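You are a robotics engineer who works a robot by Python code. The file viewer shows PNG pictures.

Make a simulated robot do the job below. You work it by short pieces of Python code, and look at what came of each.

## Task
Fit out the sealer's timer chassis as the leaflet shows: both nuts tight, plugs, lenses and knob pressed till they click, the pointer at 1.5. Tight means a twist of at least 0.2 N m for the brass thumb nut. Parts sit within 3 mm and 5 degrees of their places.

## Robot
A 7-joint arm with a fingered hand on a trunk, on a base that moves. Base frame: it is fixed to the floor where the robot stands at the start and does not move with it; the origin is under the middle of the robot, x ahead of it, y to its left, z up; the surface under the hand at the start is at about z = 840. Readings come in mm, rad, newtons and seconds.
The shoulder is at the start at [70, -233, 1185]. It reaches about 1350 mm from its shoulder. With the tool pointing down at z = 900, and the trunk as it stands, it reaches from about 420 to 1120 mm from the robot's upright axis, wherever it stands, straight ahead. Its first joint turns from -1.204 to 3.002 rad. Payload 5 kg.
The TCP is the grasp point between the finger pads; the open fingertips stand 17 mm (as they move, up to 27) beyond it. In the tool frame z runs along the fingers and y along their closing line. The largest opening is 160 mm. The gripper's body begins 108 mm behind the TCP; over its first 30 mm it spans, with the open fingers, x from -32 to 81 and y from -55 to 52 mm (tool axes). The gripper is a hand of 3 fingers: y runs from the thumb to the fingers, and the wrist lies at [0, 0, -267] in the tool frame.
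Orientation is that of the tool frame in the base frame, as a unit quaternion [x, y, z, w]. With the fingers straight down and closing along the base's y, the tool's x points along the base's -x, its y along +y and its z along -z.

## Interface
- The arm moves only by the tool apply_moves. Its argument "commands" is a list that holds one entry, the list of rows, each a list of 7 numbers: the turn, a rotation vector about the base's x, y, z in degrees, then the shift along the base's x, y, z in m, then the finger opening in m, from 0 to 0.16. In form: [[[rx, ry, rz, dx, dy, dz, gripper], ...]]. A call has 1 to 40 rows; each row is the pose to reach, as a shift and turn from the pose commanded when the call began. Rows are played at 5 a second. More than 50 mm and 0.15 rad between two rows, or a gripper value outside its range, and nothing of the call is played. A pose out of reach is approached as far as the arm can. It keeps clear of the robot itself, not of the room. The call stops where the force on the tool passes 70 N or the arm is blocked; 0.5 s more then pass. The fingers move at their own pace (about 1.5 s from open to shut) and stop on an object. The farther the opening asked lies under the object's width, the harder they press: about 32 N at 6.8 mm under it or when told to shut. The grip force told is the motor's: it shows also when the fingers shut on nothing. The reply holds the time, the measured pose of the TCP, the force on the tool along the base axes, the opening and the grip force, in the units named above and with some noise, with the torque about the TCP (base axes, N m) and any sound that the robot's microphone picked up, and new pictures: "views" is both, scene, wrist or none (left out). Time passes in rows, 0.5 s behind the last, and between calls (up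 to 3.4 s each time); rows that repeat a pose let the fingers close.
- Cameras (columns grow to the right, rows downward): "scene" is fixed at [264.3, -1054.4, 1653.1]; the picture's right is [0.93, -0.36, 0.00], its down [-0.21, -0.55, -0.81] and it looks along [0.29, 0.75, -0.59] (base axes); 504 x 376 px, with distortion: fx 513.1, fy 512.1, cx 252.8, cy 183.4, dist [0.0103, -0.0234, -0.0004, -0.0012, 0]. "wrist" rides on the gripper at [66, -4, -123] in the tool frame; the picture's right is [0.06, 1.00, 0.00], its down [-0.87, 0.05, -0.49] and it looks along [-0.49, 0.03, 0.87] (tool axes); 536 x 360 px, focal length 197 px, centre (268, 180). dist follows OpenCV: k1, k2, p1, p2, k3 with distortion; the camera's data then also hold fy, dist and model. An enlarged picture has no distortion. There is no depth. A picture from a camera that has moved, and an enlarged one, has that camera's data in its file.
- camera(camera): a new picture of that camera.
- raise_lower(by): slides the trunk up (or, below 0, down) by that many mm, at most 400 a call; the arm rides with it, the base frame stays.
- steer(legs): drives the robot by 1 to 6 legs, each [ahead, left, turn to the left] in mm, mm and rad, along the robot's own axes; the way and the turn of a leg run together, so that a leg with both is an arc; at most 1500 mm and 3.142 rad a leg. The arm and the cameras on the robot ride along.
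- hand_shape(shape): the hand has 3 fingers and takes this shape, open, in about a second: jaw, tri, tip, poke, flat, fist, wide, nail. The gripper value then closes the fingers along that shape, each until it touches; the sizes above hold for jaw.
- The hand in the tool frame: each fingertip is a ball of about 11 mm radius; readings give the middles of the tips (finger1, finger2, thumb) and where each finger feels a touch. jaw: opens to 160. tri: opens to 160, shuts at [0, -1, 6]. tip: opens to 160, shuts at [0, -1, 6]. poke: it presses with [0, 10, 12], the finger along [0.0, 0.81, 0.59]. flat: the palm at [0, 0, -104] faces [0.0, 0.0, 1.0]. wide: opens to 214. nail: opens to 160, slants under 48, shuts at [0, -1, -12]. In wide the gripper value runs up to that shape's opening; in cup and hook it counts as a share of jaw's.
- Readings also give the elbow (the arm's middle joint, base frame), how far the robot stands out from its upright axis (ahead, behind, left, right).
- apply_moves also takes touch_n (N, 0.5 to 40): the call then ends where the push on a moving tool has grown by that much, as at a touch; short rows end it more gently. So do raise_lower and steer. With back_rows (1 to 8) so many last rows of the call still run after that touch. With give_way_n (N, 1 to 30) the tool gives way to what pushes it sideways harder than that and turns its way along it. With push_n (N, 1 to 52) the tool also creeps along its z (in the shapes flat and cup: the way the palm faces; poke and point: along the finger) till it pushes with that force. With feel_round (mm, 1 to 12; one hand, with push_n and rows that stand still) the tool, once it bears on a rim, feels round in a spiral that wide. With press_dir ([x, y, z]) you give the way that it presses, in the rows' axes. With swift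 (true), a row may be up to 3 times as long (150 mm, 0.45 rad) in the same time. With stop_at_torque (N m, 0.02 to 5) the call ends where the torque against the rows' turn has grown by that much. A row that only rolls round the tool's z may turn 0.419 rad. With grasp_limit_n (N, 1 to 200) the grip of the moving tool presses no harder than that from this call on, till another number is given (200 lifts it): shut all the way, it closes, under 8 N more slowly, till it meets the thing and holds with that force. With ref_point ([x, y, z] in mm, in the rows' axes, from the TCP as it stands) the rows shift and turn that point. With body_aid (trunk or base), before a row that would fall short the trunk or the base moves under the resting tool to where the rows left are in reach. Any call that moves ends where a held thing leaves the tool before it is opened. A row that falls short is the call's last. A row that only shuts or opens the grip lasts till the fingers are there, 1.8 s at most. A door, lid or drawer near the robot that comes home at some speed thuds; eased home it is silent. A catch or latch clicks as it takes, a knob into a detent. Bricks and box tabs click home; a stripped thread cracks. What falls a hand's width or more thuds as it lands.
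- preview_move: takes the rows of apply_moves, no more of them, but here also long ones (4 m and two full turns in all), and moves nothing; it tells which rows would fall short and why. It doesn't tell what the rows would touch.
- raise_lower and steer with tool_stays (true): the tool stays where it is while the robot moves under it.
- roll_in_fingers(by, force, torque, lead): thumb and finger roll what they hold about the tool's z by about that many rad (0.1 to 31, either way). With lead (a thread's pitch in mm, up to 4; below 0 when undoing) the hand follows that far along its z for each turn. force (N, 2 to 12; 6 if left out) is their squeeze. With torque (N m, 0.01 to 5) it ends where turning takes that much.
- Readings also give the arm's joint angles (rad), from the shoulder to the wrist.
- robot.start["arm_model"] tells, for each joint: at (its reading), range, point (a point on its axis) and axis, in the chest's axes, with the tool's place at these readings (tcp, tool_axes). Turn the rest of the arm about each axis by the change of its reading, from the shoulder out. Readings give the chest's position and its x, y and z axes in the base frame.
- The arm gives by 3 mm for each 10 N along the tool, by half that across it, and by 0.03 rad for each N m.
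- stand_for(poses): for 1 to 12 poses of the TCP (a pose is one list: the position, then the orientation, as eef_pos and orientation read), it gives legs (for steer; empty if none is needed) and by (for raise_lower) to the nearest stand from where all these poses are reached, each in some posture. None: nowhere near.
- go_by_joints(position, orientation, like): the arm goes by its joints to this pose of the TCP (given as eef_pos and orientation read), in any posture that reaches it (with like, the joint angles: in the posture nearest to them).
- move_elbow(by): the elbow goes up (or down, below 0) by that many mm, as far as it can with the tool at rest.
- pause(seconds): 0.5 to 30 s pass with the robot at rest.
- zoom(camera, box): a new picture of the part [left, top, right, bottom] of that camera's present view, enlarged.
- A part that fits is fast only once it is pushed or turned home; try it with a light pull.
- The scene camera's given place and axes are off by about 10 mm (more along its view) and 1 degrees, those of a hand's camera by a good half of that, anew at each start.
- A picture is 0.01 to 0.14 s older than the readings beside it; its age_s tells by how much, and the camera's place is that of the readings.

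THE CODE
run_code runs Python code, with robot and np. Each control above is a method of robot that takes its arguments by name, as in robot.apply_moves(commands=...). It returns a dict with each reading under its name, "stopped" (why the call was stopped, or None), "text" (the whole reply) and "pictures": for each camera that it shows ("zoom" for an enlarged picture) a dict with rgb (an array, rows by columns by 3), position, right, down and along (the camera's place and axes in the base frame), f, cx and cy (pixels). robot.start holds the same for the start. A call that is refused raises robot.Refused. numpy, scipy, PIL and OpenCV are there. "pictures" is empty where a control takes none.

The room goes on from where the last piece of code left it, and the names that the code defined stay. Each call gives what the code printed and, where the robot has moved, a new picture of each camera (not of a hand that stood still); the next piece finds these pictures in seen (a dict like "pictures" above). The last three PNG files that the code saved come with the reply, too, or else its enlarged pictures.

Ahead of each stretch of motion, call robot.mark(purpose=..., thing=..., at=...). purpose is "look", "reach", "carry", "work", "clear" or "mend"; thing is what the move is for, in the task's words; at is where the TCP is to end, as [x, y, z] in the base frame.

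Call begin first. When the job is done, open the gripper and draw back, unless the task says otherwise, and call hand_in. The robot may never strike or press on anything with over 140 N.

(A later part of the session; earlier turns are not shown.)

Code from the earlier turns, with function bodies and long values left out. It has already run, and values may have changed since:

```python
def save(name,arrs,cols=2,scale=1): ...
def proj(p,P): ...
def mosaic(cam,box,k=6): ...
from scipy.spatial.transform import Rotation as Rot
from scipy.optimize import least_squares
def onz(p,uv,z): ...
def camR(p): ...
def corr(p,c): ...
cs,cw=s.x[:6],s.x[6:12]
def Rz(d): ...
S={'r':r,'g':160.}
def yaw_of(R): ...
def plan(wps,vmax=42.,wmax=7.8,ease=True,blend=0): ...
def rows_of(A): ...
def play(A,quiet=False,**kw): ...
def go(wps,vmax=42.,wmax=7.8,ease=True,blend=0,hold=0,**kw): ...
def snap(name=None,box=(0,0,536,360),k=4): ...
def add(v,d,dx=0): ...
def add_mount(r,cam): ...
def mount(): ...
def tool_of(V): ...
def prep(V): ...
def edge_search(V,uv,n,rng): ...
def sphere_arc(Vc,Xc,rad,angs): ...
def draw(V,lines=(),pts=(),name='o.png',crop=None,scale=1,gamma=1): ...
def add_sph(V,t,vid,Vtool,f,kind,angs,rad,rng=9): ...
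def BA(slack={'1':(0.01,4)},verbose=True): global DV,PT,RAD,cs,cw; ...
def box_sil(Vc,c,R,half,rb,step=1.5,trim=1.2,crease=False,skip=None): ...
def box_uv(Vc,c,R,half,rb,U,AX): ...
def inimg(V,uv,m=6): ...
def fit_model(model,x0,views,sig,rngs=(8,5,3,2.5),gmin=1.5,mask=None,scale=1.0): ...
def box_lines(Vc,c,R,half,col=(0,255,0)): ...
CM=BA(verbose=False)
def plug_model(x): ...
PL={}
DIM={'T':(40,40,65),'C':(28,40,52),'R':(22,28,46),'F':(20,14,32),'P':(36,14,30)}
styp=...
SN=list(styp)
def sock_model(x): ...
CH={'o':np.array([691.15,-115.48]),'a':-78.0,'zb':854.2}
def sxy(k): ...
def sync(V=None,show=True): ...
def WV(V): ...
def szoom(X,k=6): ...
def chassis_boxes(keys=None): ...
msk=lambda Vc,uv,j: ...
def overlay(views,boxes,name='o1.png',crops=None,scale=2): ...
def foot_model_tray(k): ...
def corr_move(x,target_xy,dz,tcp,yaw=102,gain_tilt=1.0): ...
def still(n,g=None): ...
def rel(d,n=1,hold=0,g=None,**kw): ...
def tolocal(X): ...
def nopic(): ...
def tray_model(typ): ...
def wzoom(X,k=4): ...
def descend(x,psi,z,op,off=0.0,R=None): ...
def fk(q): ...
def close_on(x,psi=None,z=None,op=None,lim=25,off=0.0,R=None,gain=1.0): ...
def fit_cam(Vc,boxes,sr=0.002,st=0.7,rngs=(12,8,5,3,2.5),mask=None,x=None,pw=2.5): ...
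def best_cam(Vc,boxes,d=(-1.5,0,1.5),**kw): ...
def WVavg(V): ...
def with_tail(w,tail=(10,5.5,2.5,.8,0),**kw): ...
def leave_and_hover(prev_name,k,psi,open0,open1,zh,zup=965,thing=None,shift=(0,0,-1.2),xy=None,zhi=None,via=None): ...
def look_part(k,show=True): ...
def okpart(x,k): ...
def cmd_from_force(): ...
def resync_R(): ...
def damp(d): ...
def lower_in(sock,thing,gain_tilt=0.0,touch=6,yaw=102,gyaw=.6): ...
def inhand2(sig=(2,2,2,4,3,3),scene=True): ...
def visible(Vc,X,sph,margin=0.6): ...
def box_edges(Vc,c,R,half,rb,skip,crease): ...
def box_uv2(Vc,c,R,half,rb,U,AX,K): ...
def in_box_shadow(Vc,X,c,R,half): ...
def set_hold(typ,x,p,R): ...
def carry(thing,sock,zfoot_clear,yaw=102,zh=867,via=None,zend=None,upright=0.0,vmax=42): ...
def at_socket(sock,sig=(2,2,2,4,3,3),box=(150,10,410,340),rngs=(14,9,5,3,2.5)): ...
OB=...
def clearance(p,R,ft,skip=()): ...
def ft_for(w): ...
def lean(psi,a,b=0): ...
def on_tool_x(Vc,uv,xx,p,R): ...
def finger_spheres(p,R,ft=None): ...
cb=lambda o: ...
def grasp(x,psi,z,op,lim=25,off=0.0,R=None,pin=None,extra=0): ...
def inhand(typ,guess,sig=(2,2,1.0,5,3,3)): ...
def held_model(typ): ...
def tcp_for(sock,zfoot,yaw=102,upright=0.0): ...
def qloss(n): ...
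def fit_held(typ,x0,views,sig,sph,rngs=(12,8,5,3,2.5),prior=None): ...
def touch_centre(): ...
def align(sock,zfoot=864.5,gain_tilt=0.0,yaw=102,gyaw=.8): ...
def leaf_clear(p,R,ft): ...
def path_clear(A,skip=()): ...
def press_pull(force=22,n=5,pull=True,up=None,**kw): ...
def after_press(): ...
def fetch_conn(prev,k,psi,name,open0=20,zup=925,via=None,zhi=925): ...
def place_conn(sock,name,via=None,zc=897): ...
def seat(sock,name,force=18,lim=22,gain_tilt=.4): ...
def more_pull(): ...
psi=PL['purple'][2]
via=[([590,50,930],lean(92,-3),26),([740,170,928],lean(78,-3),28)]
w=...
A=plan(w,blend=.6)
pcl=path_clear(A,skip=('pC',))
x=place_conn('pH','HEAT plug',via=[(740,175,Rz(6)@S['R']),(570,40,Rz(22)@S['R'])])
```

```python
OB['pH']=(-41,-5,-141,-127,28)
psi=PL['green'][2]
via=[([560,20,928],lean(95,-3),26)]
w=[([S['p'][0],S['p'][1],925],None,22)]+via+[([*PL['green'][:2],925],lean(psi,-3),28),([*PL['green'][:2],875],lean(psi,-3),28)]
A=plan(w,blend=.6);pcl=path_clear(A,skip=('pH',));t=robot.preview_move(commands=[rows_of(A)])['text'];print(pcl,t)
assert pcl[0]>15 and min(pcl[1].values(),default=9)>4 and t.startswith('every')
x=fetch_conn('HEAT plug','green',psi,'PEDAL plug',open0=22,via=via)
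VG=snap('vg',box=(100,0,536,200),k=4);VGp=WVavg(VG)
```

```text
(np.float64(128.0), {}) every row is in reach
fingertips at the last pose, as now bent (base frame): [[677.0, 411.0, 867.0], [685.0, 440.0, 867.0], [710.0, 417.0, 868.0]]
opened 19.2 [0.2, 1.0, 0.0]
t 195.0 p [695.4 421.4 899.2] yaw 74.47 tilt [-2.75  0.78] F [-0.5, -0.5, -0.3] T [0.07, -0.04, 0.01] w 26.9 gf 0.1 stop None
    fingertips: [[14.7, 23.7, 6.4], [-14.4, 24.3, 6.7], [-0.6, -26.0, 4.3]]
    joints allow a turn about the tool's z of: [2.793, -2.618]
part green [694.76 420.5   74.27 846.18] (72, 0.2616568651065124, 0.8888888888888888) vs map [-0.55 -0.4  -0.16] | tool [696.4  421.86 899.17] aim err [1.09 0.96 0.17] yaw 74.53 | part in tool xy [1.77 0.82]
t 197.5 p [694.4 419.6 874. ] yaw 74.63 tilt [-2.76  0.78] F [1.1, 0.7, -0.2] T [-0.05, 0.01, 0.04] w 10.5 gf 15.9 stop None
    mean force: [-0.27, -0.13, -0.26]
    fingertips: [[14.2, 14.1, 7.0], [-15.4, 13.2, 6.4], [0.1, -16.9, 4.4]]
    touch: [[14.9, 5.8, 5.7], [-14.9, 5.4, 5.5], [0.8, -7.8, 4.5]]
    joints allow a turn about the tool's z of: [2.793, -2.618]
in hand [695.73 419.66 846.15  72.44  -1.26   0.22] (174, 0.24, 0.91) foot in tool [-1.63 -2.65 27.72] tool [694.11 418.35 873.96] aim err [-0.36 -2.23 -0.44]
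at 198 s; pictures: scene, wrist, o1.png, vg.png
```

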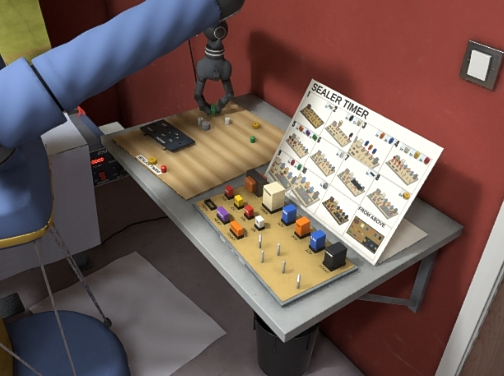

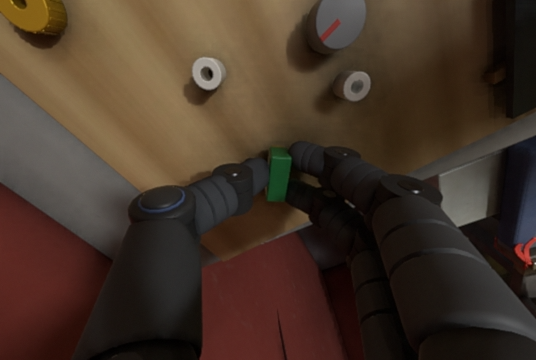

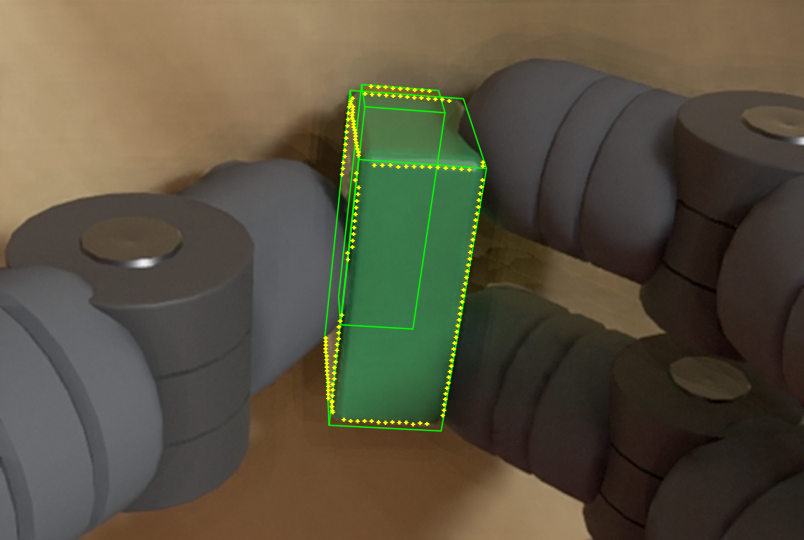

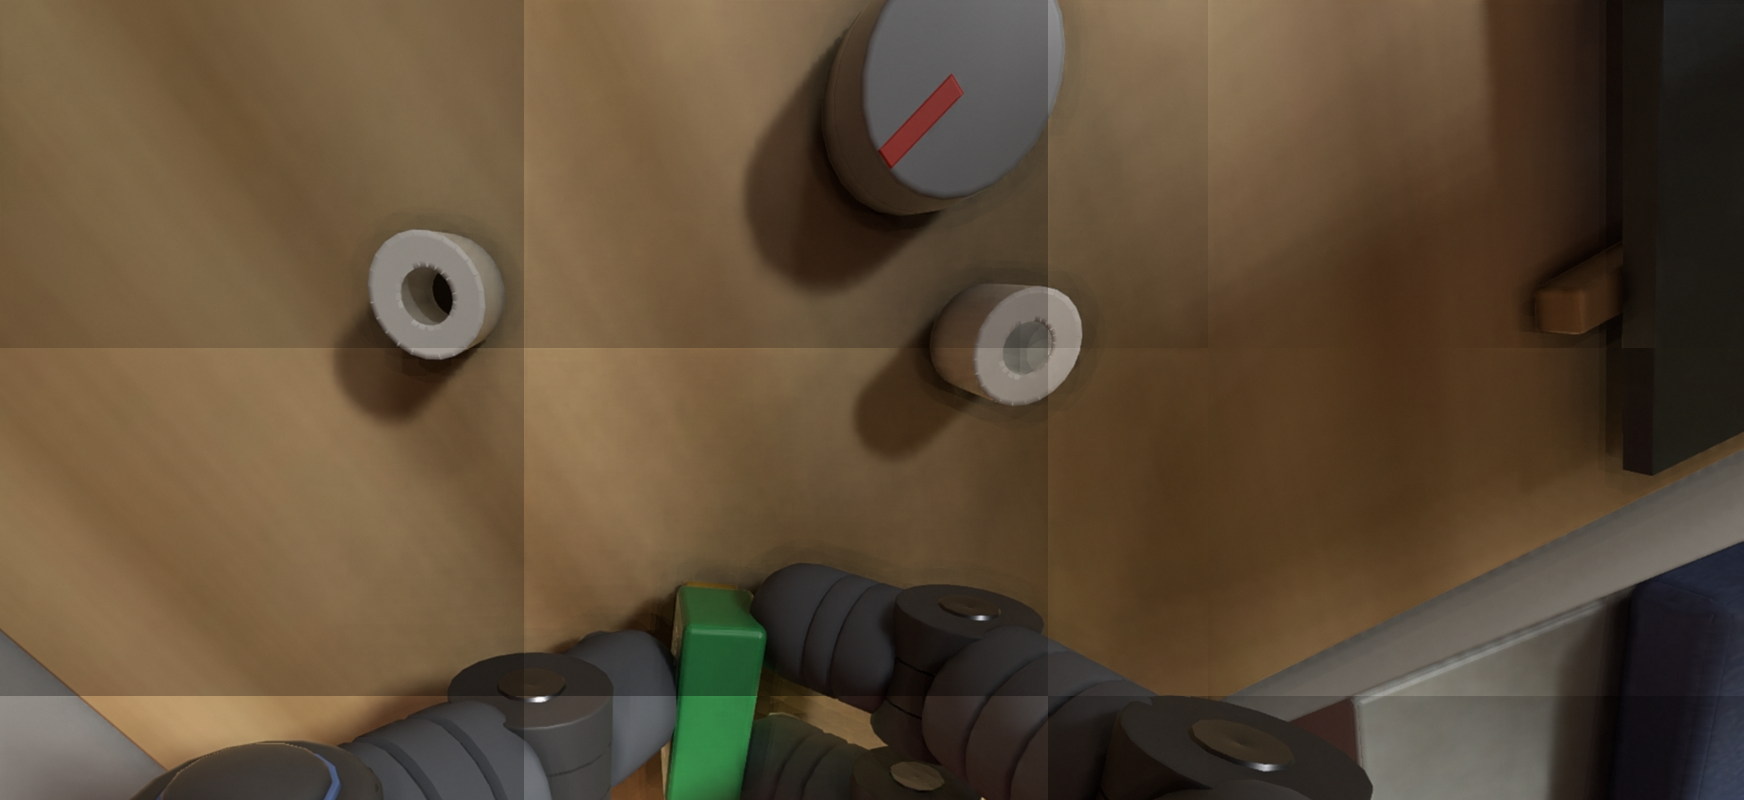

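```python
STR=mosaic('scene',[110,100,290,190]);prep(STR)
x=place_conn('pP','PEDAL plug')
if np.linalg.norm(x[:2]-sxy('pP'))<1.6:
    if seat('pP','PEDAL plug'): more_pull()
```

```text
(np.float64(126.7), {})
t 202.7 p [541.2 -61.8 894.5] yaw 104.05 tilt [-3.2  -0.56] F [0.3, -0.7, 0.2] T [-0.02, 0.03, 0.01] w 10.5 gf 16.2 stop None
    fingertips: [[14.2, 14.1, 7.0], [-15.4, 13.2, 6.4], [0.1, -16.9, 4.4]]
    touch: [[15.3, 5.3, 5.4], [-14.6, 5.3, 6.7], [-0.5, -8.3, 5.0]]
    joints allow a turn about the tool's z of: [3.142, -2.793]
 cam fit: rot [-0.05  0.05  0.  ] shift(base) [-0.68  0.38 -0.3 ] (150, 0.48, 0.78)
 pred [541.45 -59.25 867.02 102.05  -1.16  -0.14] 
 wrist [542.2  -59.07 867.1  102.52  -0.17  -1.65] (166, 0.47, 0.94) 
 both  [541.75 -59.34 867.62 102.39  -0.51  -0.42] (323, 0.38, 0.87) scene shift [ 0.03  0.08 -0.11] 
 off [-0.24 -1.1 ] tool [540.82 -61.21 894.84] aim err [-0.41 -1.09  0.52]
t 204.6 p [540.6 -59.6 884.8] yaw 104.06 tilt [-3.02 -0.7 ] F [1.2, -2.5, -0.3] T [0.0, -0.08, 0.0] w 10.5 gf 16.0 stop stopped in row 7: the force on the tool changed by as much as was asked; the commanded pose now lies on the row's line, as far along as the tool got
    fingertips: [[14.2, 14.1, 7.0], [-15.4, 13.2, 6.4], [-0.4, -16.2, 4.3]]
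    touch: [[15.3, 6.2, 4.5], [-14.3, 5.2, 5.8], [0.2, -8.5, 4.5]]
    joints allow a turn about the tool's z of: [3.142, -2.793]
    stopped in row 7: the force on the tool changed by as much as was asked; the commanded pose now lies on the row's line, as far along as the tool got
foot at 857.7 (rim 862.2, home 852.2)
t 205.8 p [540.2 -58.5 878. ] yaw 104.06 tilt [-3.02 -0.7 ] F [2.8, -0.6, 10.5] T [-0.01, -0.03, -0.01] w 10.3 gf 21.9 stop None
    mean force: [2.65, -0.59, 9.9]
    fingertips: [[14.8, 12.4, 4.9], [-15.4, 13.2, 6.4], [-0.4, -16.2, 4.3]]
    touch: [[14.6, 5.9, 5.5], [-15.1, 4.9, 5.0], [0.2, -7.5, 5.0]]
    joints allow a turn about the tool's z of: [3.142, -2.793]
    heard: snap
foot at 850.9 snap True
t 206.9 p [540.6 -59.9 879.4] yaw 104.05 tilt [-3.04 -0.54] F [4.5, 1.0, -4.3] T [0.02, -0.07, -0.04] w 9.7 gf 22.1 stop None
    mean force: [3.2, 1.33, -4.58]
    fingertips: [[15.4, 13.1, 5.6], [-14.9, 12.0, 6.3], [0.0, -16.6, 4.2]]
    touch: [[14.6, 6.0, 4.8], [-15.2, 4.8, 5.2], [0.2, -9.0, 5.7]]
    joints allow a turn about the tool's z of: [3.142, -2.793]
rise 1.4 pull -4.58
at 207 s; pictures: scene, wrist, o1.png, vs.png
```

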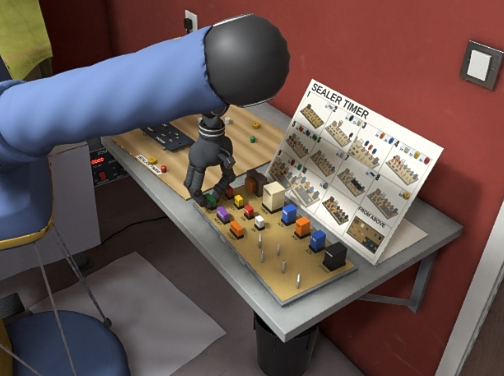

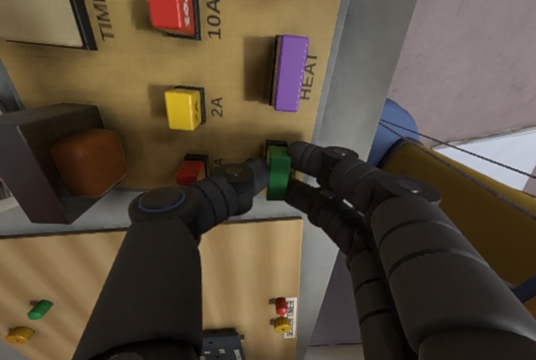

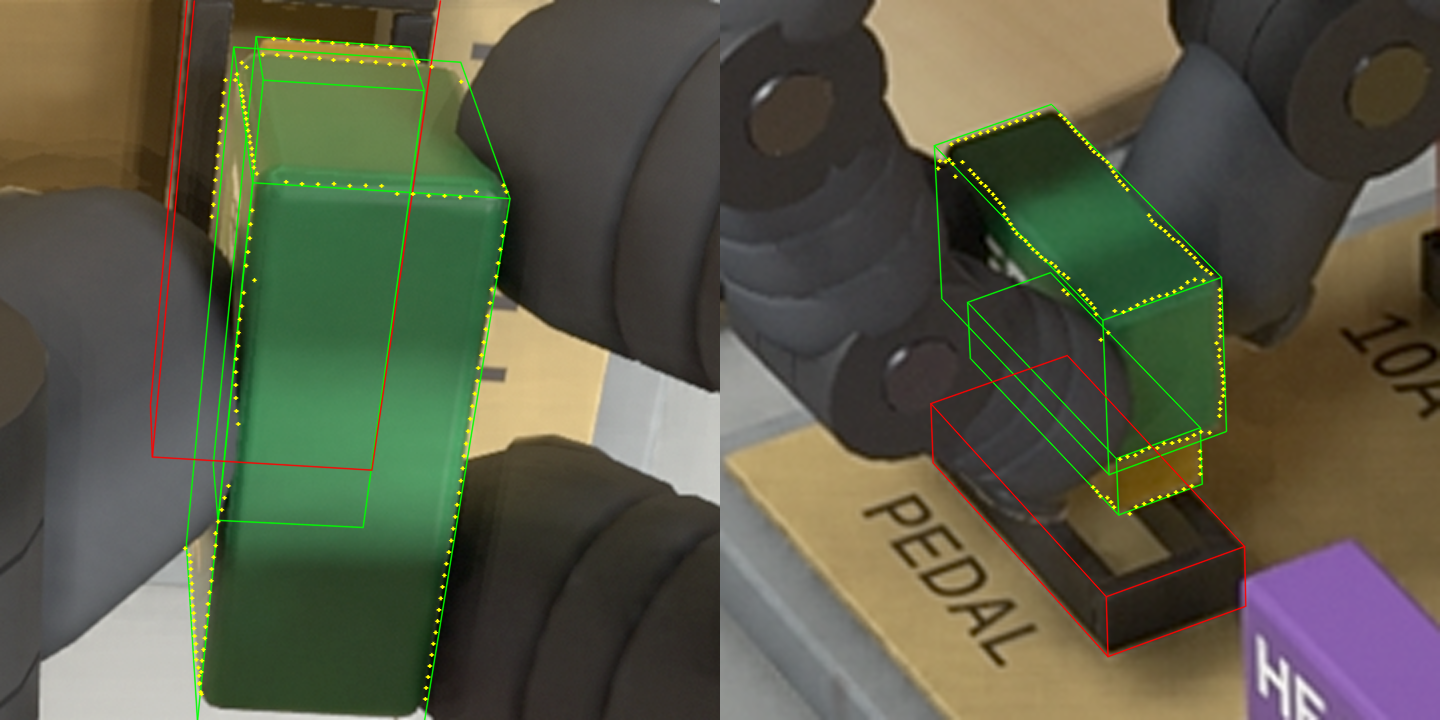

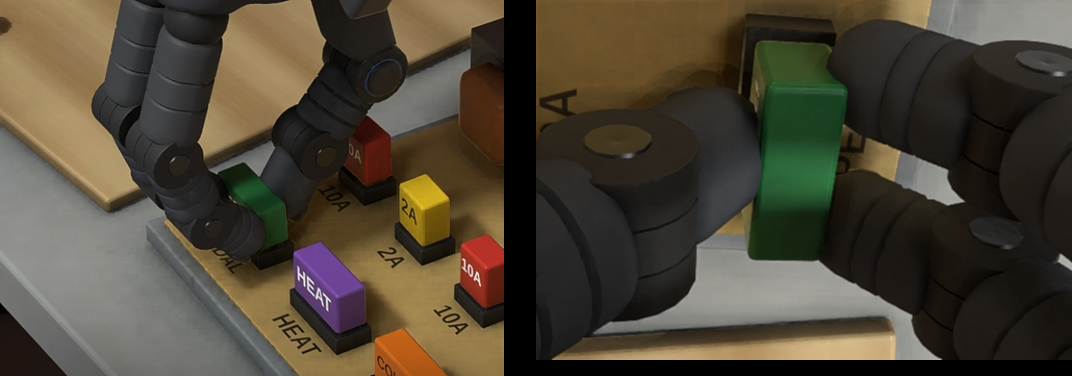

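```python
OB['pP']=(-105,-69,-141,-127,28)
def cyl_items(Vc,c,R,r,z0,z1,top=True,bottom=True,sides=True,bore=None,n=48):
    """list of (kind,param): circles and side lines of a cylinder that this camera sees"""
    o=R.T@(Vc['position']-c);ph=np.arctan2(o[1],o[0]);rho=np.hypot(o[0],o[1]);it=[]
    A=np.linspace(0,2*np.pi,n,endpoint=False)
    if top: it+=[(0,a) for a in A]
    if bore: it+=[(1,a) for a in A[::2]]
    if rho>r*1.05:
        al=np.arccos(r/rho)
        if bottom: it+=[(2,ph+a) for a in np.linspace(-al,al,n//2)[1:-1]]
        if sides and rho>2*r:
            for t in np.linspace(.1,.9,max(3,int((z1-z0)/1.2))): it+=[(3,t),(4,t)]
    return np.array(it)
def cyl_uv(Vc,c,R,r,z0,z1,bore,it,bev=0.0):
    o=R.T@(Vc['position']-c);ph=np.arctan2(o[1],o[0]);rho=np.hypot(o[0],o[1]);al=np.arccos(min(1,r/rho))
    k=it[:,0];t=it[:,1]
    ang=np.where(k<3,t,np.where(k==3,ph+al,ph-al));rad=np.where(k==1,bore or 1,np.where(k==0,r-bev,r))
    z=np.where(k<2,z1,np.where(k==2,z0,z0+t*(z1-z0)))
    P=np.c_[rad*np.cos(ang),rad*np.sin(ang),z];D=np.where((k<3)[:,None],np.c_[-np.sin(ang),np.cos(ang),0*ang],[0,0,1.])
    X=c+P@R.T;uv=proj(Vc,X);tt=proj(Vc,X+.1*D@R.T)-uv;tt/=np.linalg.norm(tt,axis=1)[:,None]+1e-12
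    return uv,np.c_[-tt[:,1],tt[:,0]],X
def fit_cyl(model,x0,views,sig,sph=None,rngs=(8,5,3,2.5),prior=None,opts=None,gmin=1.0):
    """model(x)-> list of dict(c,R,r,z0,z1,bore,top,bottom,sides,bev)"""
    x=np.array(x0,float);x0=np.array(x0 if prior is None else prior,float);sig=np.array(sig,float)
    U=lambda Vc,m,it:cyl_uv(Vc,m['c'],m['R'],m['r'],m['z0'],m['z1'],m.get('bore'),it,m.get('bev',0))
    for rng in rngs:
        data=[]
        for Vc in views:
            for j,m in enumerate(model(x)):
                if (m['c']-Vc['position'])@Vc['along']<20: continue
                sc=max(.6,Vc['f']/np.linalg.norm(m['c']-Vc['position'])/6.0)
                it=cyl_items(Vc,m['c'],m['R'],m['r'],m['z0'],m['z1'],m.get('top',True),m.get('bottom',True),m.get('sides',True),m.get('bore'))
                if not len(it): continue
                uv,n,X=U(Vc,m,it);ok=inimg(Vc,uv)
                if sph is not None: ok&=visible(Vc,X,sph)
                if ok.sum()<2: continue
                e,g=edge_search(Vc,uv[ok],n[ok],max(2,rng*sc));k=g>gmin
                if k.sum(): data.append((Vc,j,it[ok][k],e[k],sc))
        def res(x):
            ms=model(x);r=[(x-x0)/sig*2]
            for Vc,j,it,e,sc in data:
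                uv,n,_=U(Vc,ms[j],it);r.append(((uv-e)*n).sum(1)/sc)
            return np.concatenate(r)
        s=least_squares(res,x,loss=qloss(len(x)),f_scale=max(.7,rng/4));x=s.x
    rr=np.abs(s.fun[len(x):])
    return x,(len(rr),round(float(np.median(rr)),2) if len(rr) else 9,round(float((rr<1.2).mean()),2) if len(rr) else 0),data
def cyl_lines(Vc,m,col=(0,255,0)):
    A=np.linspace(0,2*np.pi,61);out=[]
    for r,z in((m['r'],m['z1']),(m['r'],m['z0']))+(((m['bore'],m['z1']),) if m.get('bore') else ()):
        out.append((proj(Vc,m['c']+np.c_[r*np.cos(A),r*np.sin(A),0*A+z]@m['R'].T),col))
    return out
def show_cyl(views,ms,name='o1.png',hw=60,scale=3,dat=None,ret=False):
    ims=[]
    for Vc in views:
        u=proj(Vc,ms[0]['c']+ms[0]['R'][:,2]*(ms[0]['z0']+ms[0]['z1'])/2)
        if not inimg(Vc,u[None])[0]: continue
        h=hw*max(1,Vc['f']/np.linalg.norm(ms[0]['c']-Vc['position'])/2.5)
        im=draw(Vc,sum([cyl_lines(Vc,m,(0,255,0) if i==0 else (255,0,0)) for i,m in enumerate(ms)],[]),pts=[(d[3],(255,255,0)) for d in (dat or []) if d[0] is Vc],name=None,crop=(u[0]-h,u[1]-h,u[0]+h,u[1]+h),scale=scale*hw/h,gamma=.8)
        ims.append(im)
    if ret: return ims
    save(name,ims,cols=len(ims))
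I3=np.eye(3);STRc=corr(STR,cs);WG=VGp[0]
free=lambda x:[dict(c=np.array([x[0],x[1],846.2]),R=I3,r=x[2],z0=0,z1=x[3],bore=x[4] if x[4]>0.5 else None)]
RP={};allims=[]
for k,g,vs in(('sp1',[638.9,371.9,7.5,21.6,3.4],[STRc,CM['V2'],CM['V1'],WG]),('sp2',[722.3,347.1,7.5,21.6,3.4],[STRc,CM['V2'],CM['V1'],WG]),
  ('nutA',[803.6,298.6,12,12.2,2.6],[STRc,CM['V1']]),('nutB',[*onz(STRc,proj(STRc,onz(CM['ST'],(313,407),858.3)),858.3)[:2],12,12.2,2.6],[STRc]),
  ('knob',[*onz(CM['V2'],(1194,697),868)[:2],13,22,0],[STRc,CM['V2'],CM['V1'],WG]),('lensG',[759,213.9,7,16,0],[STRc,CM['V2'],CM['V1']]),('lensR',[*onz(CM['ST'],(381,447),866)[:2],7,16,0],[STRc])):
    sg=[2,2,1,2 if len(vs)>1 else .3,.6 if g[4] else 1e-3]
    x,q,dat=fit_cyl(free,g,vs,sg);RP[k]=x;print(k,x,q)
    allims+=show_cyl(vs,free(x),ret=True,hw=50,scale=3.5)[:2]
save('o1.png',allims,cols=4)
```

```text
sp1 [639.08 372.11   7.95  21.47   3.5 ] (496, 0.91, 0.61)
sp2 [722.17 347.29   8.01  21.02   3.54] (508, 0.89, 0.58)
nutA [803.18 297.73  12.32  12.59   3.09] (228, 1.06, 0.57)
nutB [445.78 196.29  12.66  12.07   3.21] (114, 0.63, 0.76)
knob [647.24 338.11  12.94  21.33   0.  ] (363, 1.29, 0.47)
lensG [760.33 214.32   7.88  16.26   0.  ] (288, 1.11, 0.53)
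lensR [466.58 142.62   7.84  15.7    0.  ] (96, 0.72, 0.82)
at 207 s; pictures: o1.png
```

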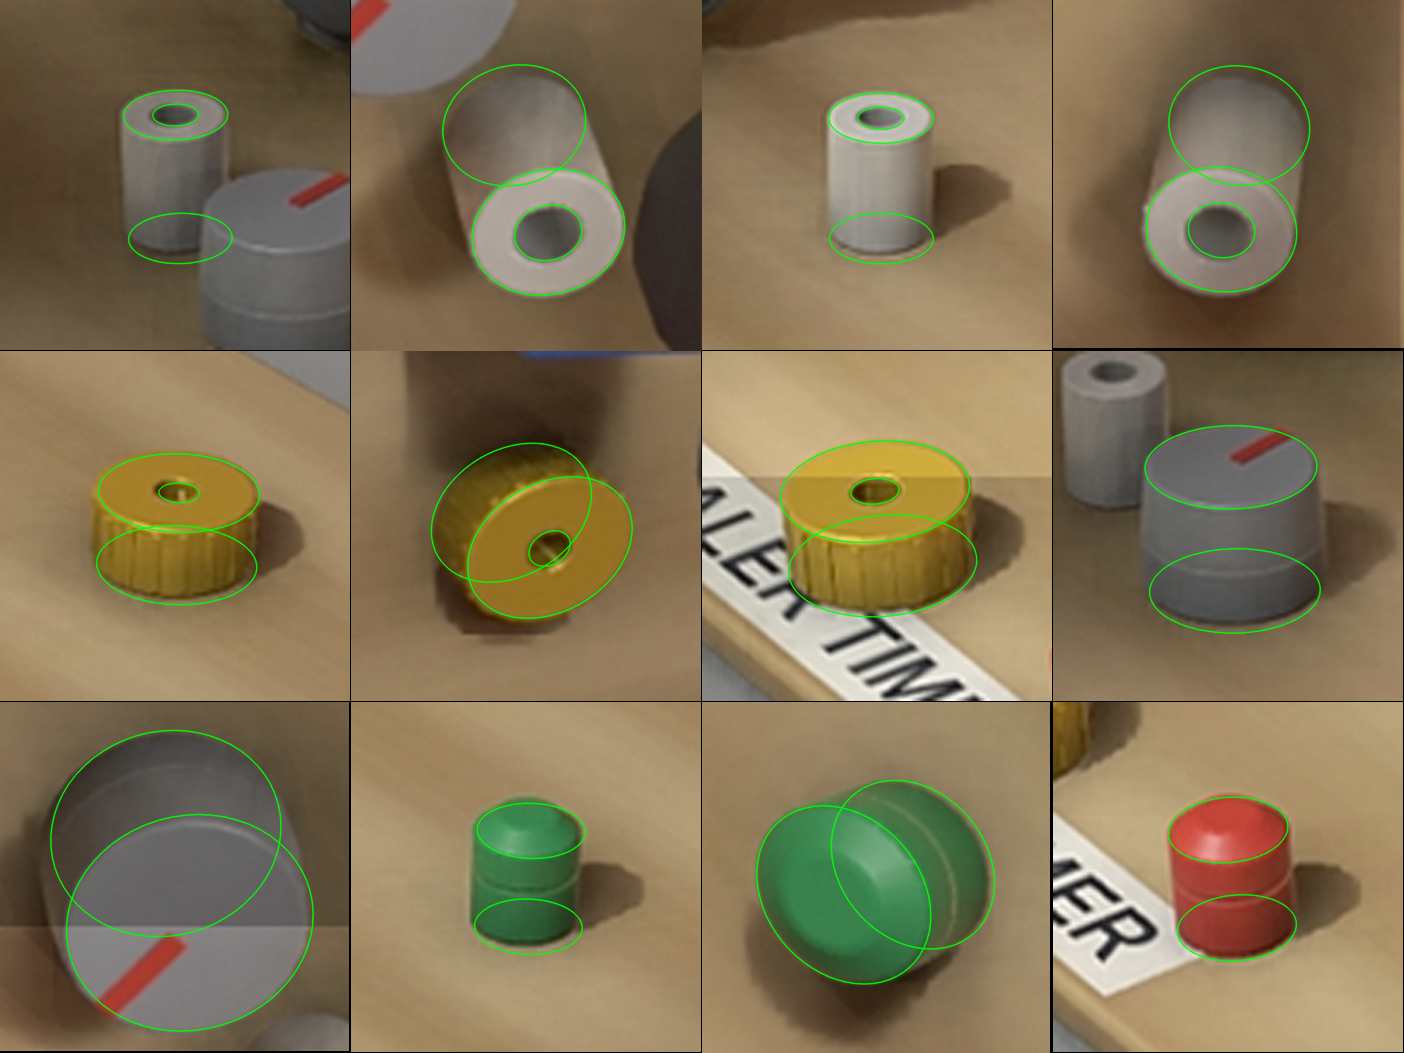

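```python
pinm=lambda x:[dict(c=np.array([x[0],x[1],854.2]),R=I3,r=x[2],z0=0,z1=x[3]-1,top=False,bottom=True)]
for k,h in(('studL',40),('studR',40),('pinR',34.2),('pinG',34.2),('pinK',34.2)):
    x,q,dat=fit_cyl(pinm,[*sxy(k),3,h],[CM['SC'],CM['WC'],CM['V1']],[2,2,1,1e-3],rngs=(4,3,2.5));print(k,x,x[:2]-sxy(k),q)
HOLES=np.array([[-73,0],[73,0],[-31,-22],[-31,22],[20,0.]])
def plate_model(x):
    return [(np.array([x[0],x[1],x[5]-x[6]/2]),Rz(x[2]),np.array([x[3]/2,x[4]/2,x[6]/2]),0.4,None)]
hR,hK=PT['plate hole R'],PT['plate hole K'];d=(hR-hK)[:2];d/=np.linalg.norm(d);c=hR[:2]-73*d
print(c,np.degrees(np.arctan2(d[1],d[0])))
xp,q,_=fit_model(plate_model,[c[0],c[1],np.degrees(np.arctan2(d[1],d[0])),174,92,860.6,4],[STRc,CM['V1'],CM['V2'],CM['ST']],[3,3,2,8,8,.5,1.5],rngs=(14,10,6,3,2.5));print(xp,q)
ims=[]
for Vc in(STRc,CM['V2']):
    m=plate_model(xp)[0];ln=box_lines(Vc,*m[:3])
    for h in HOLES: ln+=cyl_lines(Vc,dict(c=np.r_[xp[:2]+Rz(xp[2])[:2,:2]@h,xp[5]],R=I3,r=3.6,z0=0,z1=0),(255,0,0))
    u=proj(Vc,m[0]);hw=200 if Vc is STRc else 340
    ims.append(draw(Vc,ln,name=None,crop=(u[0]-hw,u[1]-hw,u[0]+hw,u[1]+hw),scale=400/hw,gamma=.7))
save('o1.png',ims)
```

```text
studL [ 604.29 -245.38    2.75   40.  ] [ 0.03 -0.  ] (257, 0.81, 0.65)
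studR [ 634.64 -388.39    2.58   40.  ] [ 0.02 -0.19] (238, 0.82, 0.58)
pinR [ 591.52 -290.97    2.8    34.2 ] [0.04 0.07] (228, 0.71, 0.65)
pinG [ 634.47 -281.94    2.92   34.2 ] [-0.04 -0.05] (228, 0.51, 0.88)
pinK [ 623.58 -336.22    2.89   34.2 ] [-0.02  0.13] (228, 0.69, 0.75)
[516.53 321.54] -69.97804084437578
[516.84 320.64 -69.93 177.19  88.14 860.44   4.58] (1104, 0.23273558477504278, 0.8913043478260869)
at 207 s; pictures: o1.png
```

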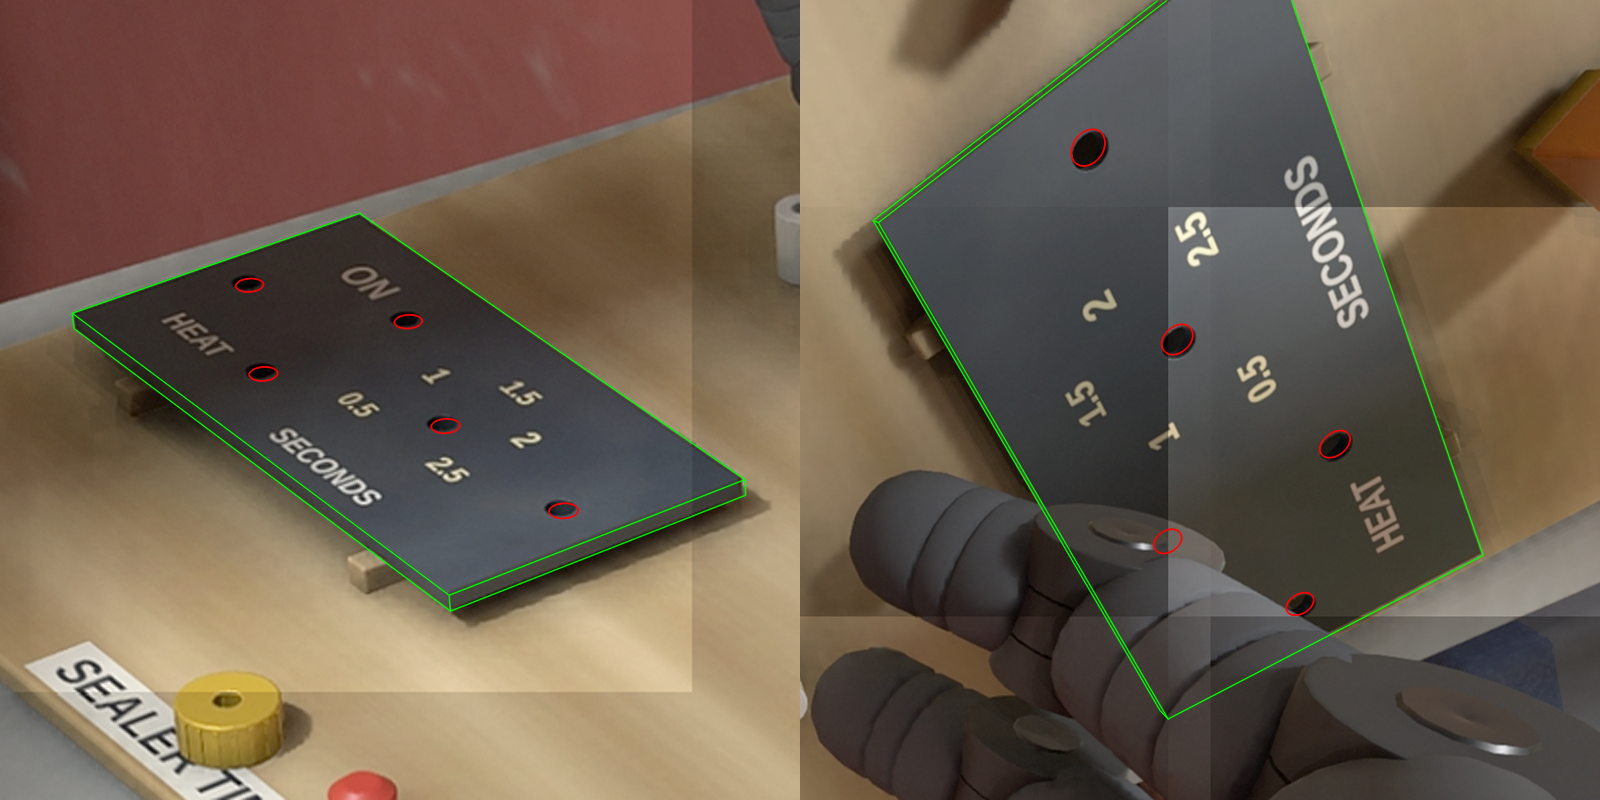

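```python
RD={'sp':dict(r=8.0,z0=1.8,z1=21.3,bore=3.55),'nut':dict(r=13.0,z0=1.8,z1=12.4,bore=3.1,bev=.3),'lens':dict(r=8.0,z0=1.8,z1=16.3),'knob':dict(r=13.8,z0=1.8,z1=21.4,bev=.9)}
def round_model(typ):
    def m(x):
        R=Rot.from_rotvec(np.radians([x[3],x[4],0])).as_matrix()
        return [dict(c=np.array(x[:3]),R=R,**RD[typ])]
    return m
def fit_round(typ,g,views,sig,sph,starts=((0,0),(1.5,0),(-1.5,0),(0,1.5),(0,-1.5)),rngs=(10,7,4,2.5)):
    best=None
    for a,b in starts:
        x,q,dat=fit_cyl(round_model(typ),np.array(g,float)+[a,b,0,0,0],views,sig,sph,rngs=rngs,prior=g)
        if best is None or q[0]*q[2]>best[1][0]*best[1][2]: best=(x,q,dat)
    return best
def look_round(typ,xy,held=False,sig=None):
    V=wzoom([xy[0],xy[1],846.2+RD[typ]['z1']*.7],k=6);W,p,R=WVavg(V)
    x,q,dat=fit_round(typ,[xy[0],xy[1],846.2,0,0],[W],sig or ([2,2,.3,2,2] if held else [2,2,.5,.01,.01]),finger_spheres(p,R))
    print(typ,x,q,'vs map',x[:2]-xy[:2],'tool',p,'aim err',p-S['p'],'in tool',R.T@(x[:3]-p))
    m=round_model(typ)(x)[0]
    draw(W,cyl_lines(W,m),pts=[(d[3],(255,255,0)) for d in dat],scale=1.5,name='o1.png',gamma=.75)
    S['p']=(S['p']+p)/2 if held else p
    if held: S['hold']=(typ,R.T@(x[:3]-p),R.T@m['R'])
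    return x
sh=after_press()
RC=lean(90,-3);PINV=np.array([0,4.5,0])
xy=(np.r_[RP['sp2'][:2],0]-RC@PINV)[:2]
r=leave_and_hover('PEDAL plug',None,RC,22,23,890,zup=922,thing='spacer',zhi=918,shift=sh,xy=xy,via=[([575,50,924],lean(98,-3),23)])
xb=look_round('sp',RP['sp2'])
```

```text
opened 19.5 [-0.2, -0.3, -0.1]
t 211.7 p [725.2 348.5 888.1] yaw 89.92 tilt [-3.    0.08] F [0.9, -0.3, 0.1] T [0.01, 0.02, -0.05] w 23.8 gf 0.0 stop None
    fingertips: [[14.9, 22.6, 6.4], [-14.8, 22.3, 7.5], [-0.1, -24.1, 5.4]]
    joints allow a turn about the tool's z of: [2.967, -3.142]
sp [721.58 347.76 845.9   -0.    -0.  ] (126, 0.27, 0.91) vs map [-0.59  0.47] tool [725.06 348.34 887.79] aim err [-1.61  1.05 -2.21] in tool [ 0.7   1.27 42.01]
at 212 s; pictures: scene, wrist, o1.png
```

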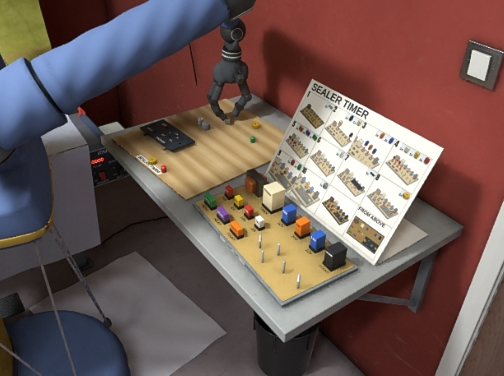

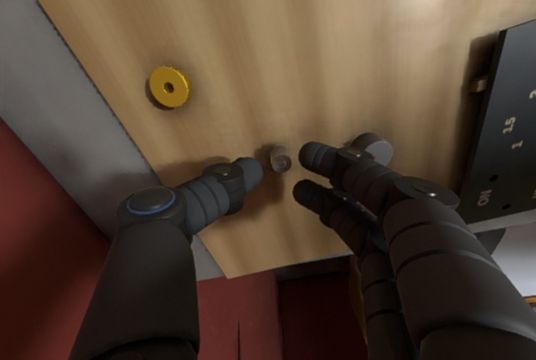

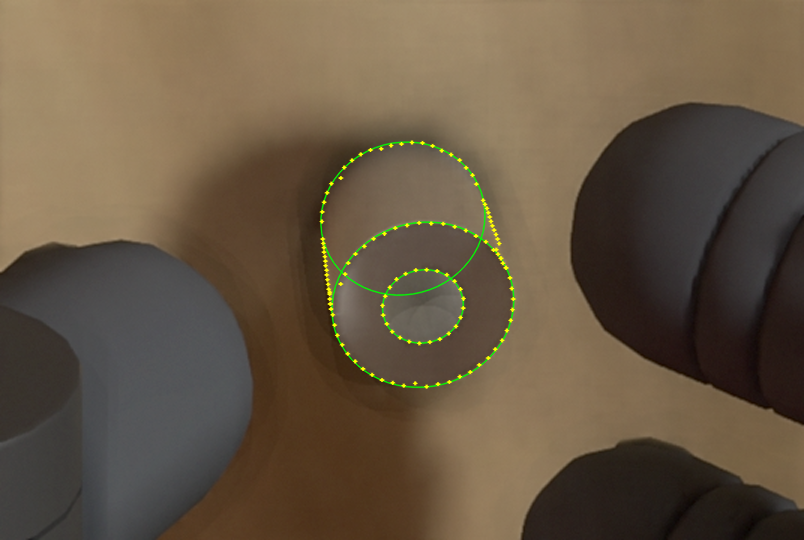

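```python
resync_R()
r=grasp(xb,None,867.3,19,lim=6,R=RC,pin=PINV,extra=2)
x=look_round('sp',xb,held=True)
```

```text
t 214.3 p [726.1 348.  870.1] yaw 89.92 tilt [-3.    0.08] F [0.8, -0.3, 0.8] T [-0.01, 0.02, -0.02] w 1.9 gf 5.9 stop None
    mean force: [0.34, -0.23, -0.09]
    fingertips: [[15.2, 11.2, 6.5], [-14.3, 9.5, 5.3], [-0.1, -12.9, 5.1]]
    touch: [[7.8, 7.3, 5.5], [-6.9, 6.8, 5.5], [0.7, -3.4, 5.2]]
    joints allow a turn about the tool's z of: [3.142, -3.142]
sp [721.21 348.43 846.32  -0.74  -1.26] (59, 0.6, 0.86) vs map [-0.37  0.67] tool [726.05 347.99 869.49] aim err [-0.02  0.22  2.19] in tool [-0.4   3.59 23.4 ]
at 214 s; pictures: scene, wrist, o1.png
```

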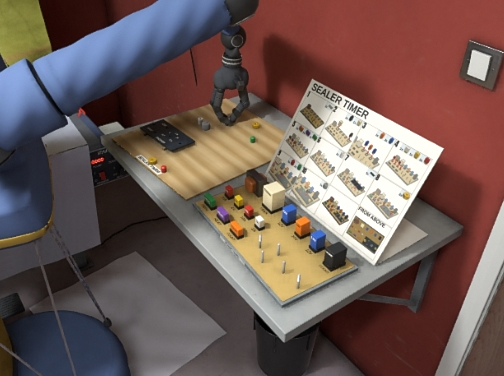

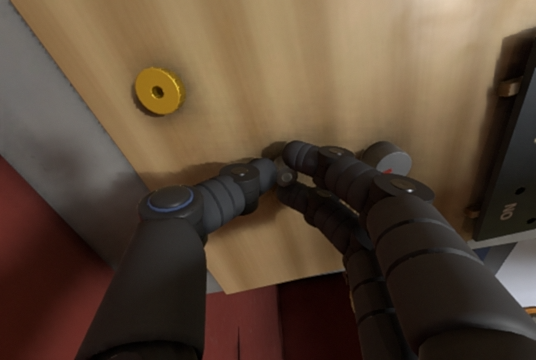

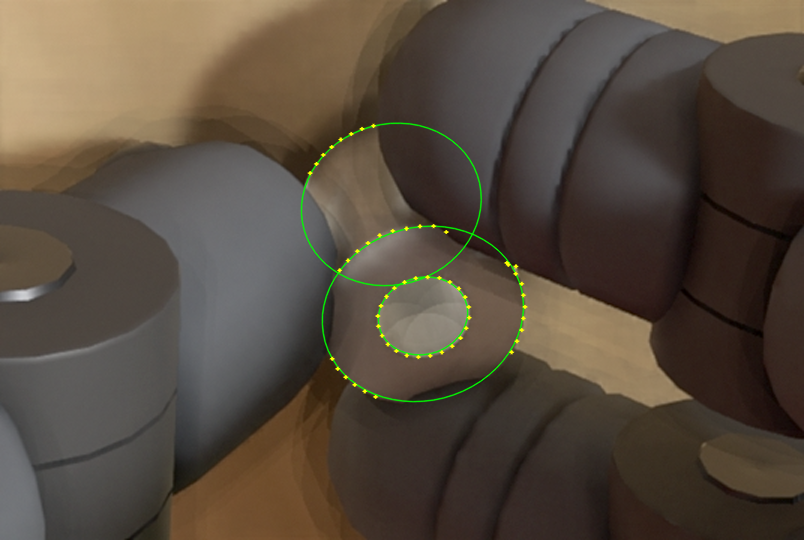

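```python
ZPIN={'studL':894.2,'studR':894.2,'pinR':888.4,'pinG':888.4,'pinK':888.4}
def tcp_round(k,zb,psi,upright=0.0):
    typ,f,Rp=S['hold'];R=Rz(psi-yaw_of(S['R']))@S['R']
    if upright:
        z=(R@Rp)[:,2];R=Rot.from_rotvec(np.cross(z,[0,0,1])*upright).as_matrix()@R
    return np.r_[sxy(k),zb]-R@f,R
def carry_round(name,k,psi,zc,zh,via=(),upright=0.0,zfin=None):
    f=S['hold'][1];t,R=tcp_round(k,zh,psi,upright);z=zc+f[2];p=S['p']
    w=[([p[0],p[1],z],None,None)]+[([v[0],v[1],z],Rz(v[2]-yaw_of(S['R']))@S['R'],None) for v in via]+[([t[0],t[1],max(z,t[2]+19)],R,None),(t,R,None)]
    A=with_tail(w,blend=.6);pcl=path_clear(A);print(pcl)
    assert pcl[0]>15 and min(pcl[1].values(),default=9)>4
    robot.mark(purpose='carry',thing=name,at=[float(t[0]),float(t[1]),float((zfin or zh)+f[2])])
    return play(A)
def plug_boxes():
    R=Rz(CH['a']);out=[]
    for k in SN:
        w,d,H=DIM[styp[k]];out.append((np.r_[sxy(k),852.2+(10+H)/2],R,np.array([w/2-.05,d/2-.05,(H-10)/2]),1.0,lambda ax,a,sa,b,sb: ax!=2 and sb==-1))
    return out
def at_pin(k,sig=(1.5,1.5,.7,2.5,2.5),box=(60,0,480,345),refs=None,rngs=(10,7,4,2.5)):
    typ,f,Rp=S['hold']
    V=snap(None,box=box,k=4);W0,p,R=WVavg(V);S['Vfull']=V
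    W=best_cam(W0,plug_boxes()+(refs or []))
    Rd=camR(W)@camR(W0).T;p=W['position']+Rd@(p-W0['position']);R=Rd@R
    V6=wzoom(p-[0,0,10],k=6);prep(V6);W6=dict(W);W6.update({kk:V6[kk] for kk in('rgb','sm','f','cx','cy')})
    Rw=R@Rp;g=np.r_[p+R@f,np.degrees([-Rw[1,2],Rw[0,2]])];sph=finger_spheres(p,R)
    Vs=szoom(np.r_[sxy(k),895]);Vs=corr(Vs,SSH)
    xw,qw,_=fit_round(typ,g,[W6],sig,sph,starts=((0,0),),rngs=rngs)
    x,q,dat=fit_cyl(round_model(typ),xw,[W6,Vs],sig,sph,rngs=(7,4,2.5),prior=g)
    print(' pred',g,'\n wrist',xw,qw,'\n both ',x,q,'\n off',x[:2]-sxy(k),'gap %.1f'%(x[2]-ZPIN[k]),'tool',p,'aim err',p-S['p'])
    m=round_model(typ)(x)[0];pin=dict(c=np.r_[sxy(k),0],R=I3,r=2.9,z0=S.get('zbase',854.2),z1=ZPIN[k]-.5)
    ims=[]
    for Vc,hw,sc in((W6,180,2),(Vs,90,4)):
        u=proj(Vc,x[:3]) if Vc is Vs else np.array([268,180])
        ims.append(draw(Vc,cyl_lines(Vc,m)+cyl_lines(Vc,pin,(255,0,0)),pts=[(d[3],(255,255,0)) for d in dat if d[0] is Vc],name=None,crop=(u[0]-hw,u[1]-hw,u[0]+hw,u[1]+hw),scale=sc,gamma=.75))
    save('o1.png',ims)
    S['p']=p;S['held_x']=x;S['hold']=(typ,R.T@(x[:3]-p),R.T@m['R']);S['W']=W;S['Vs']=Vs;S['W6']=W6
    return x
SSH=np.array([0,0,0,0.12,-0.04,-0.3])
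r=carry_round('spacer','studL',102,910,898.5,via=[(600,20,97)],zfin=854.2)
x=at_pin('studL')
```

```text
(np.float64(99.1), {})
t 219.1 p [ 610.7 -245.8  920.7] yaw 102.02 tilt [-2.94 -0.72] F [-0.3, -0.9, 0.4] T [0.02, -0.01, 0.0] w 1.3 gf 5.6 stop None
    fingertips: [[15.2, 11.2, 6.5], [-14.3, 9.5, 5.3], [-0.7, -11.5, 5.1]]
    touch: [[7.7, 6.7, 6.2], [-7.9, 6.9, 6.2], [1.7, -2.1, 5.5]]
    joints allow a turn about the tool's z of: [3.665, -2.269]
 cam fit: rot [0.02 0.03 0.01] shift(base) [-0.35 -0.4   0.84] (404, 0.74, 0.69)
 pred [ 605.09 -247.05  898.47   -0.54   -1.3 ] 
 wrist [ 604.75 -247.29  898.58   -0.48   -1.21] (54, 0.39, 0.89) 
 both  [ 604.98 -247.18  899.29    0.52   -1.27] (85, 0.32, 0.72) 
 off [ 0.72 -1.79] gap 5.1 tool [ 609.95 -246.43  921.64] aim err [ 0.91 -1.65 -0.04]
at 219 s; pictures: scene, wrist, o1.png
```

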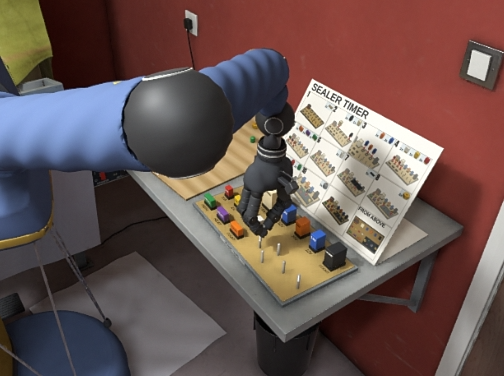

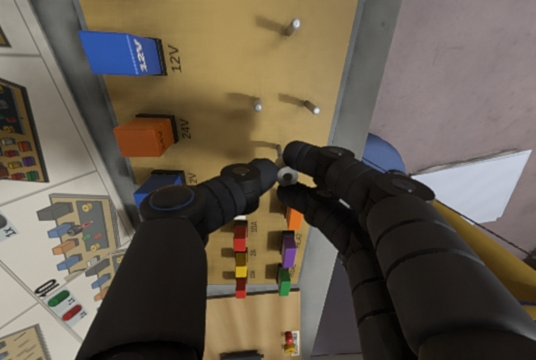

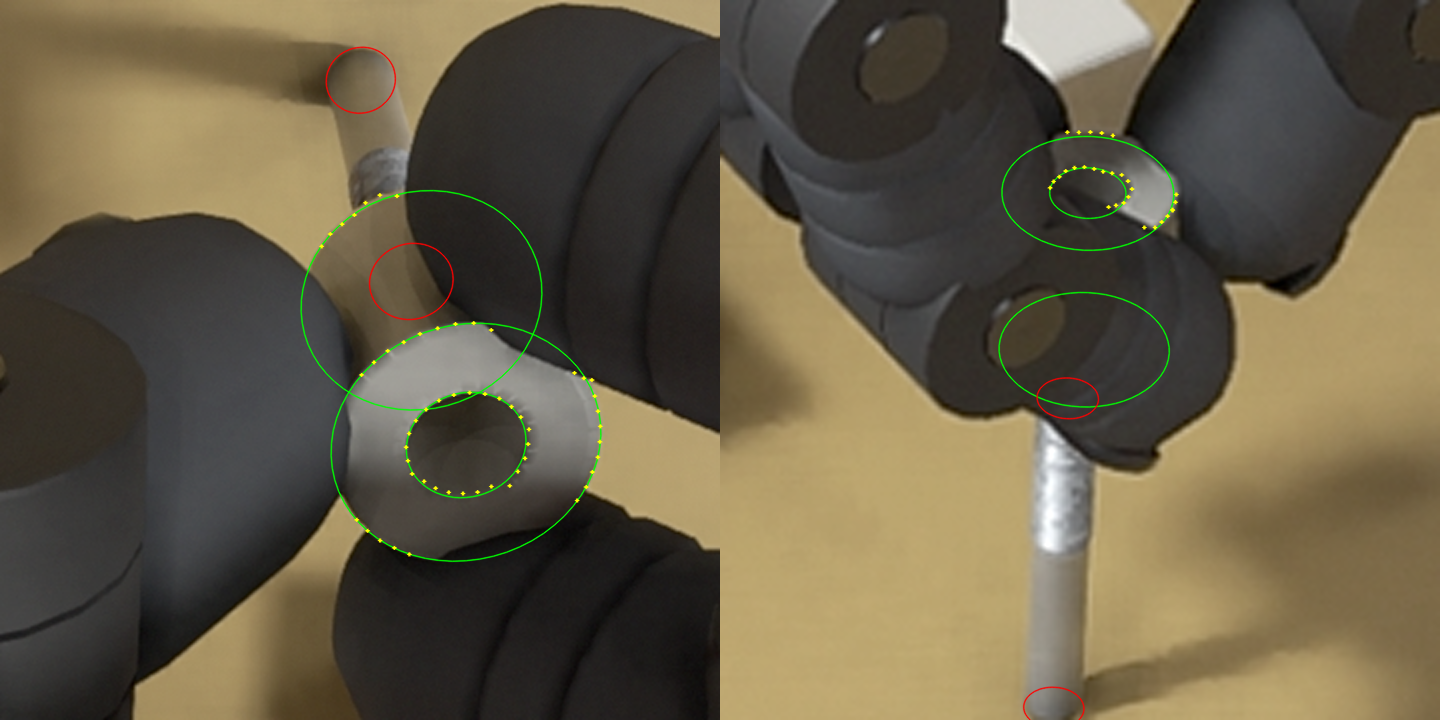

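```python
def corr_round(k,dz,gain_tilt=0.0):
    x=S['held_x'];dR=Rot.from_rotvec(-gain_tilt*np.radians([x[3],x[4],0])).as_matrix()
    new=np.r_[sxy(k),x[2]+dz]+dR@(S['p']-x[:3]);return damp(new-S['p']),dR
def align_round(k,gap=2.0,gain_tilt=0.0):
    d,dR=corr_round(k,ZPIN[k]+gap-S['held_x'][2],gain_tilt);R1=dR@S['R']
    return go([(S['p']+d*[1,1,.4],R1,None),(S['p']+d,R1,None)],vmax=2.0,ease=False)
r=align_round('studL',2.5)
x=at_pin('studL',rngs=(7,4,2.5))
```

```text
t 220.0 p [ 609.6 -244.   919.5] yaw 102.02 tilt [-2.94 -0.72] F [-0.2, 0.3, 0.2] T [-0.01, 0.0, 0.0] w 1.3 gf 6.5 stop None
    fingertips: [[15.2, 11.2, 6.5], [-14.3, 9.5, 5.3], [-0.7, -11.5, 5.1]]
    touch: [[7.7, 7.0, 6.7], [-6.9, 7.0, 6.7], [1.2, -2.8, 4.9]]
    joints allow a turn about the tool's z of: [3.665, -2.269]
 cam fit: rot [0.03 0.03 0.07] shift(base) [-0.53 -0.11 -0.41] (410, 0.72, 0.69)
 pred [ 604.05 -245.25  896.6     0.44   -1.27] 
 wrist [ 604.01 -245.58  896.59   -0.34   -1.17] (57, 0.37, 0.89) 
 both  [ 604.1  -245.76  896.99   -0.29   -1.04] (87, 0.45, 0.82) 
 off [-0.16 -0.38] gap 2.8 tool [ 609.03 -244.47  918.94] aim err [-0.45  0.52 -0.1 ]
at 220 s; pictures: scene, wrist, o1.png
```

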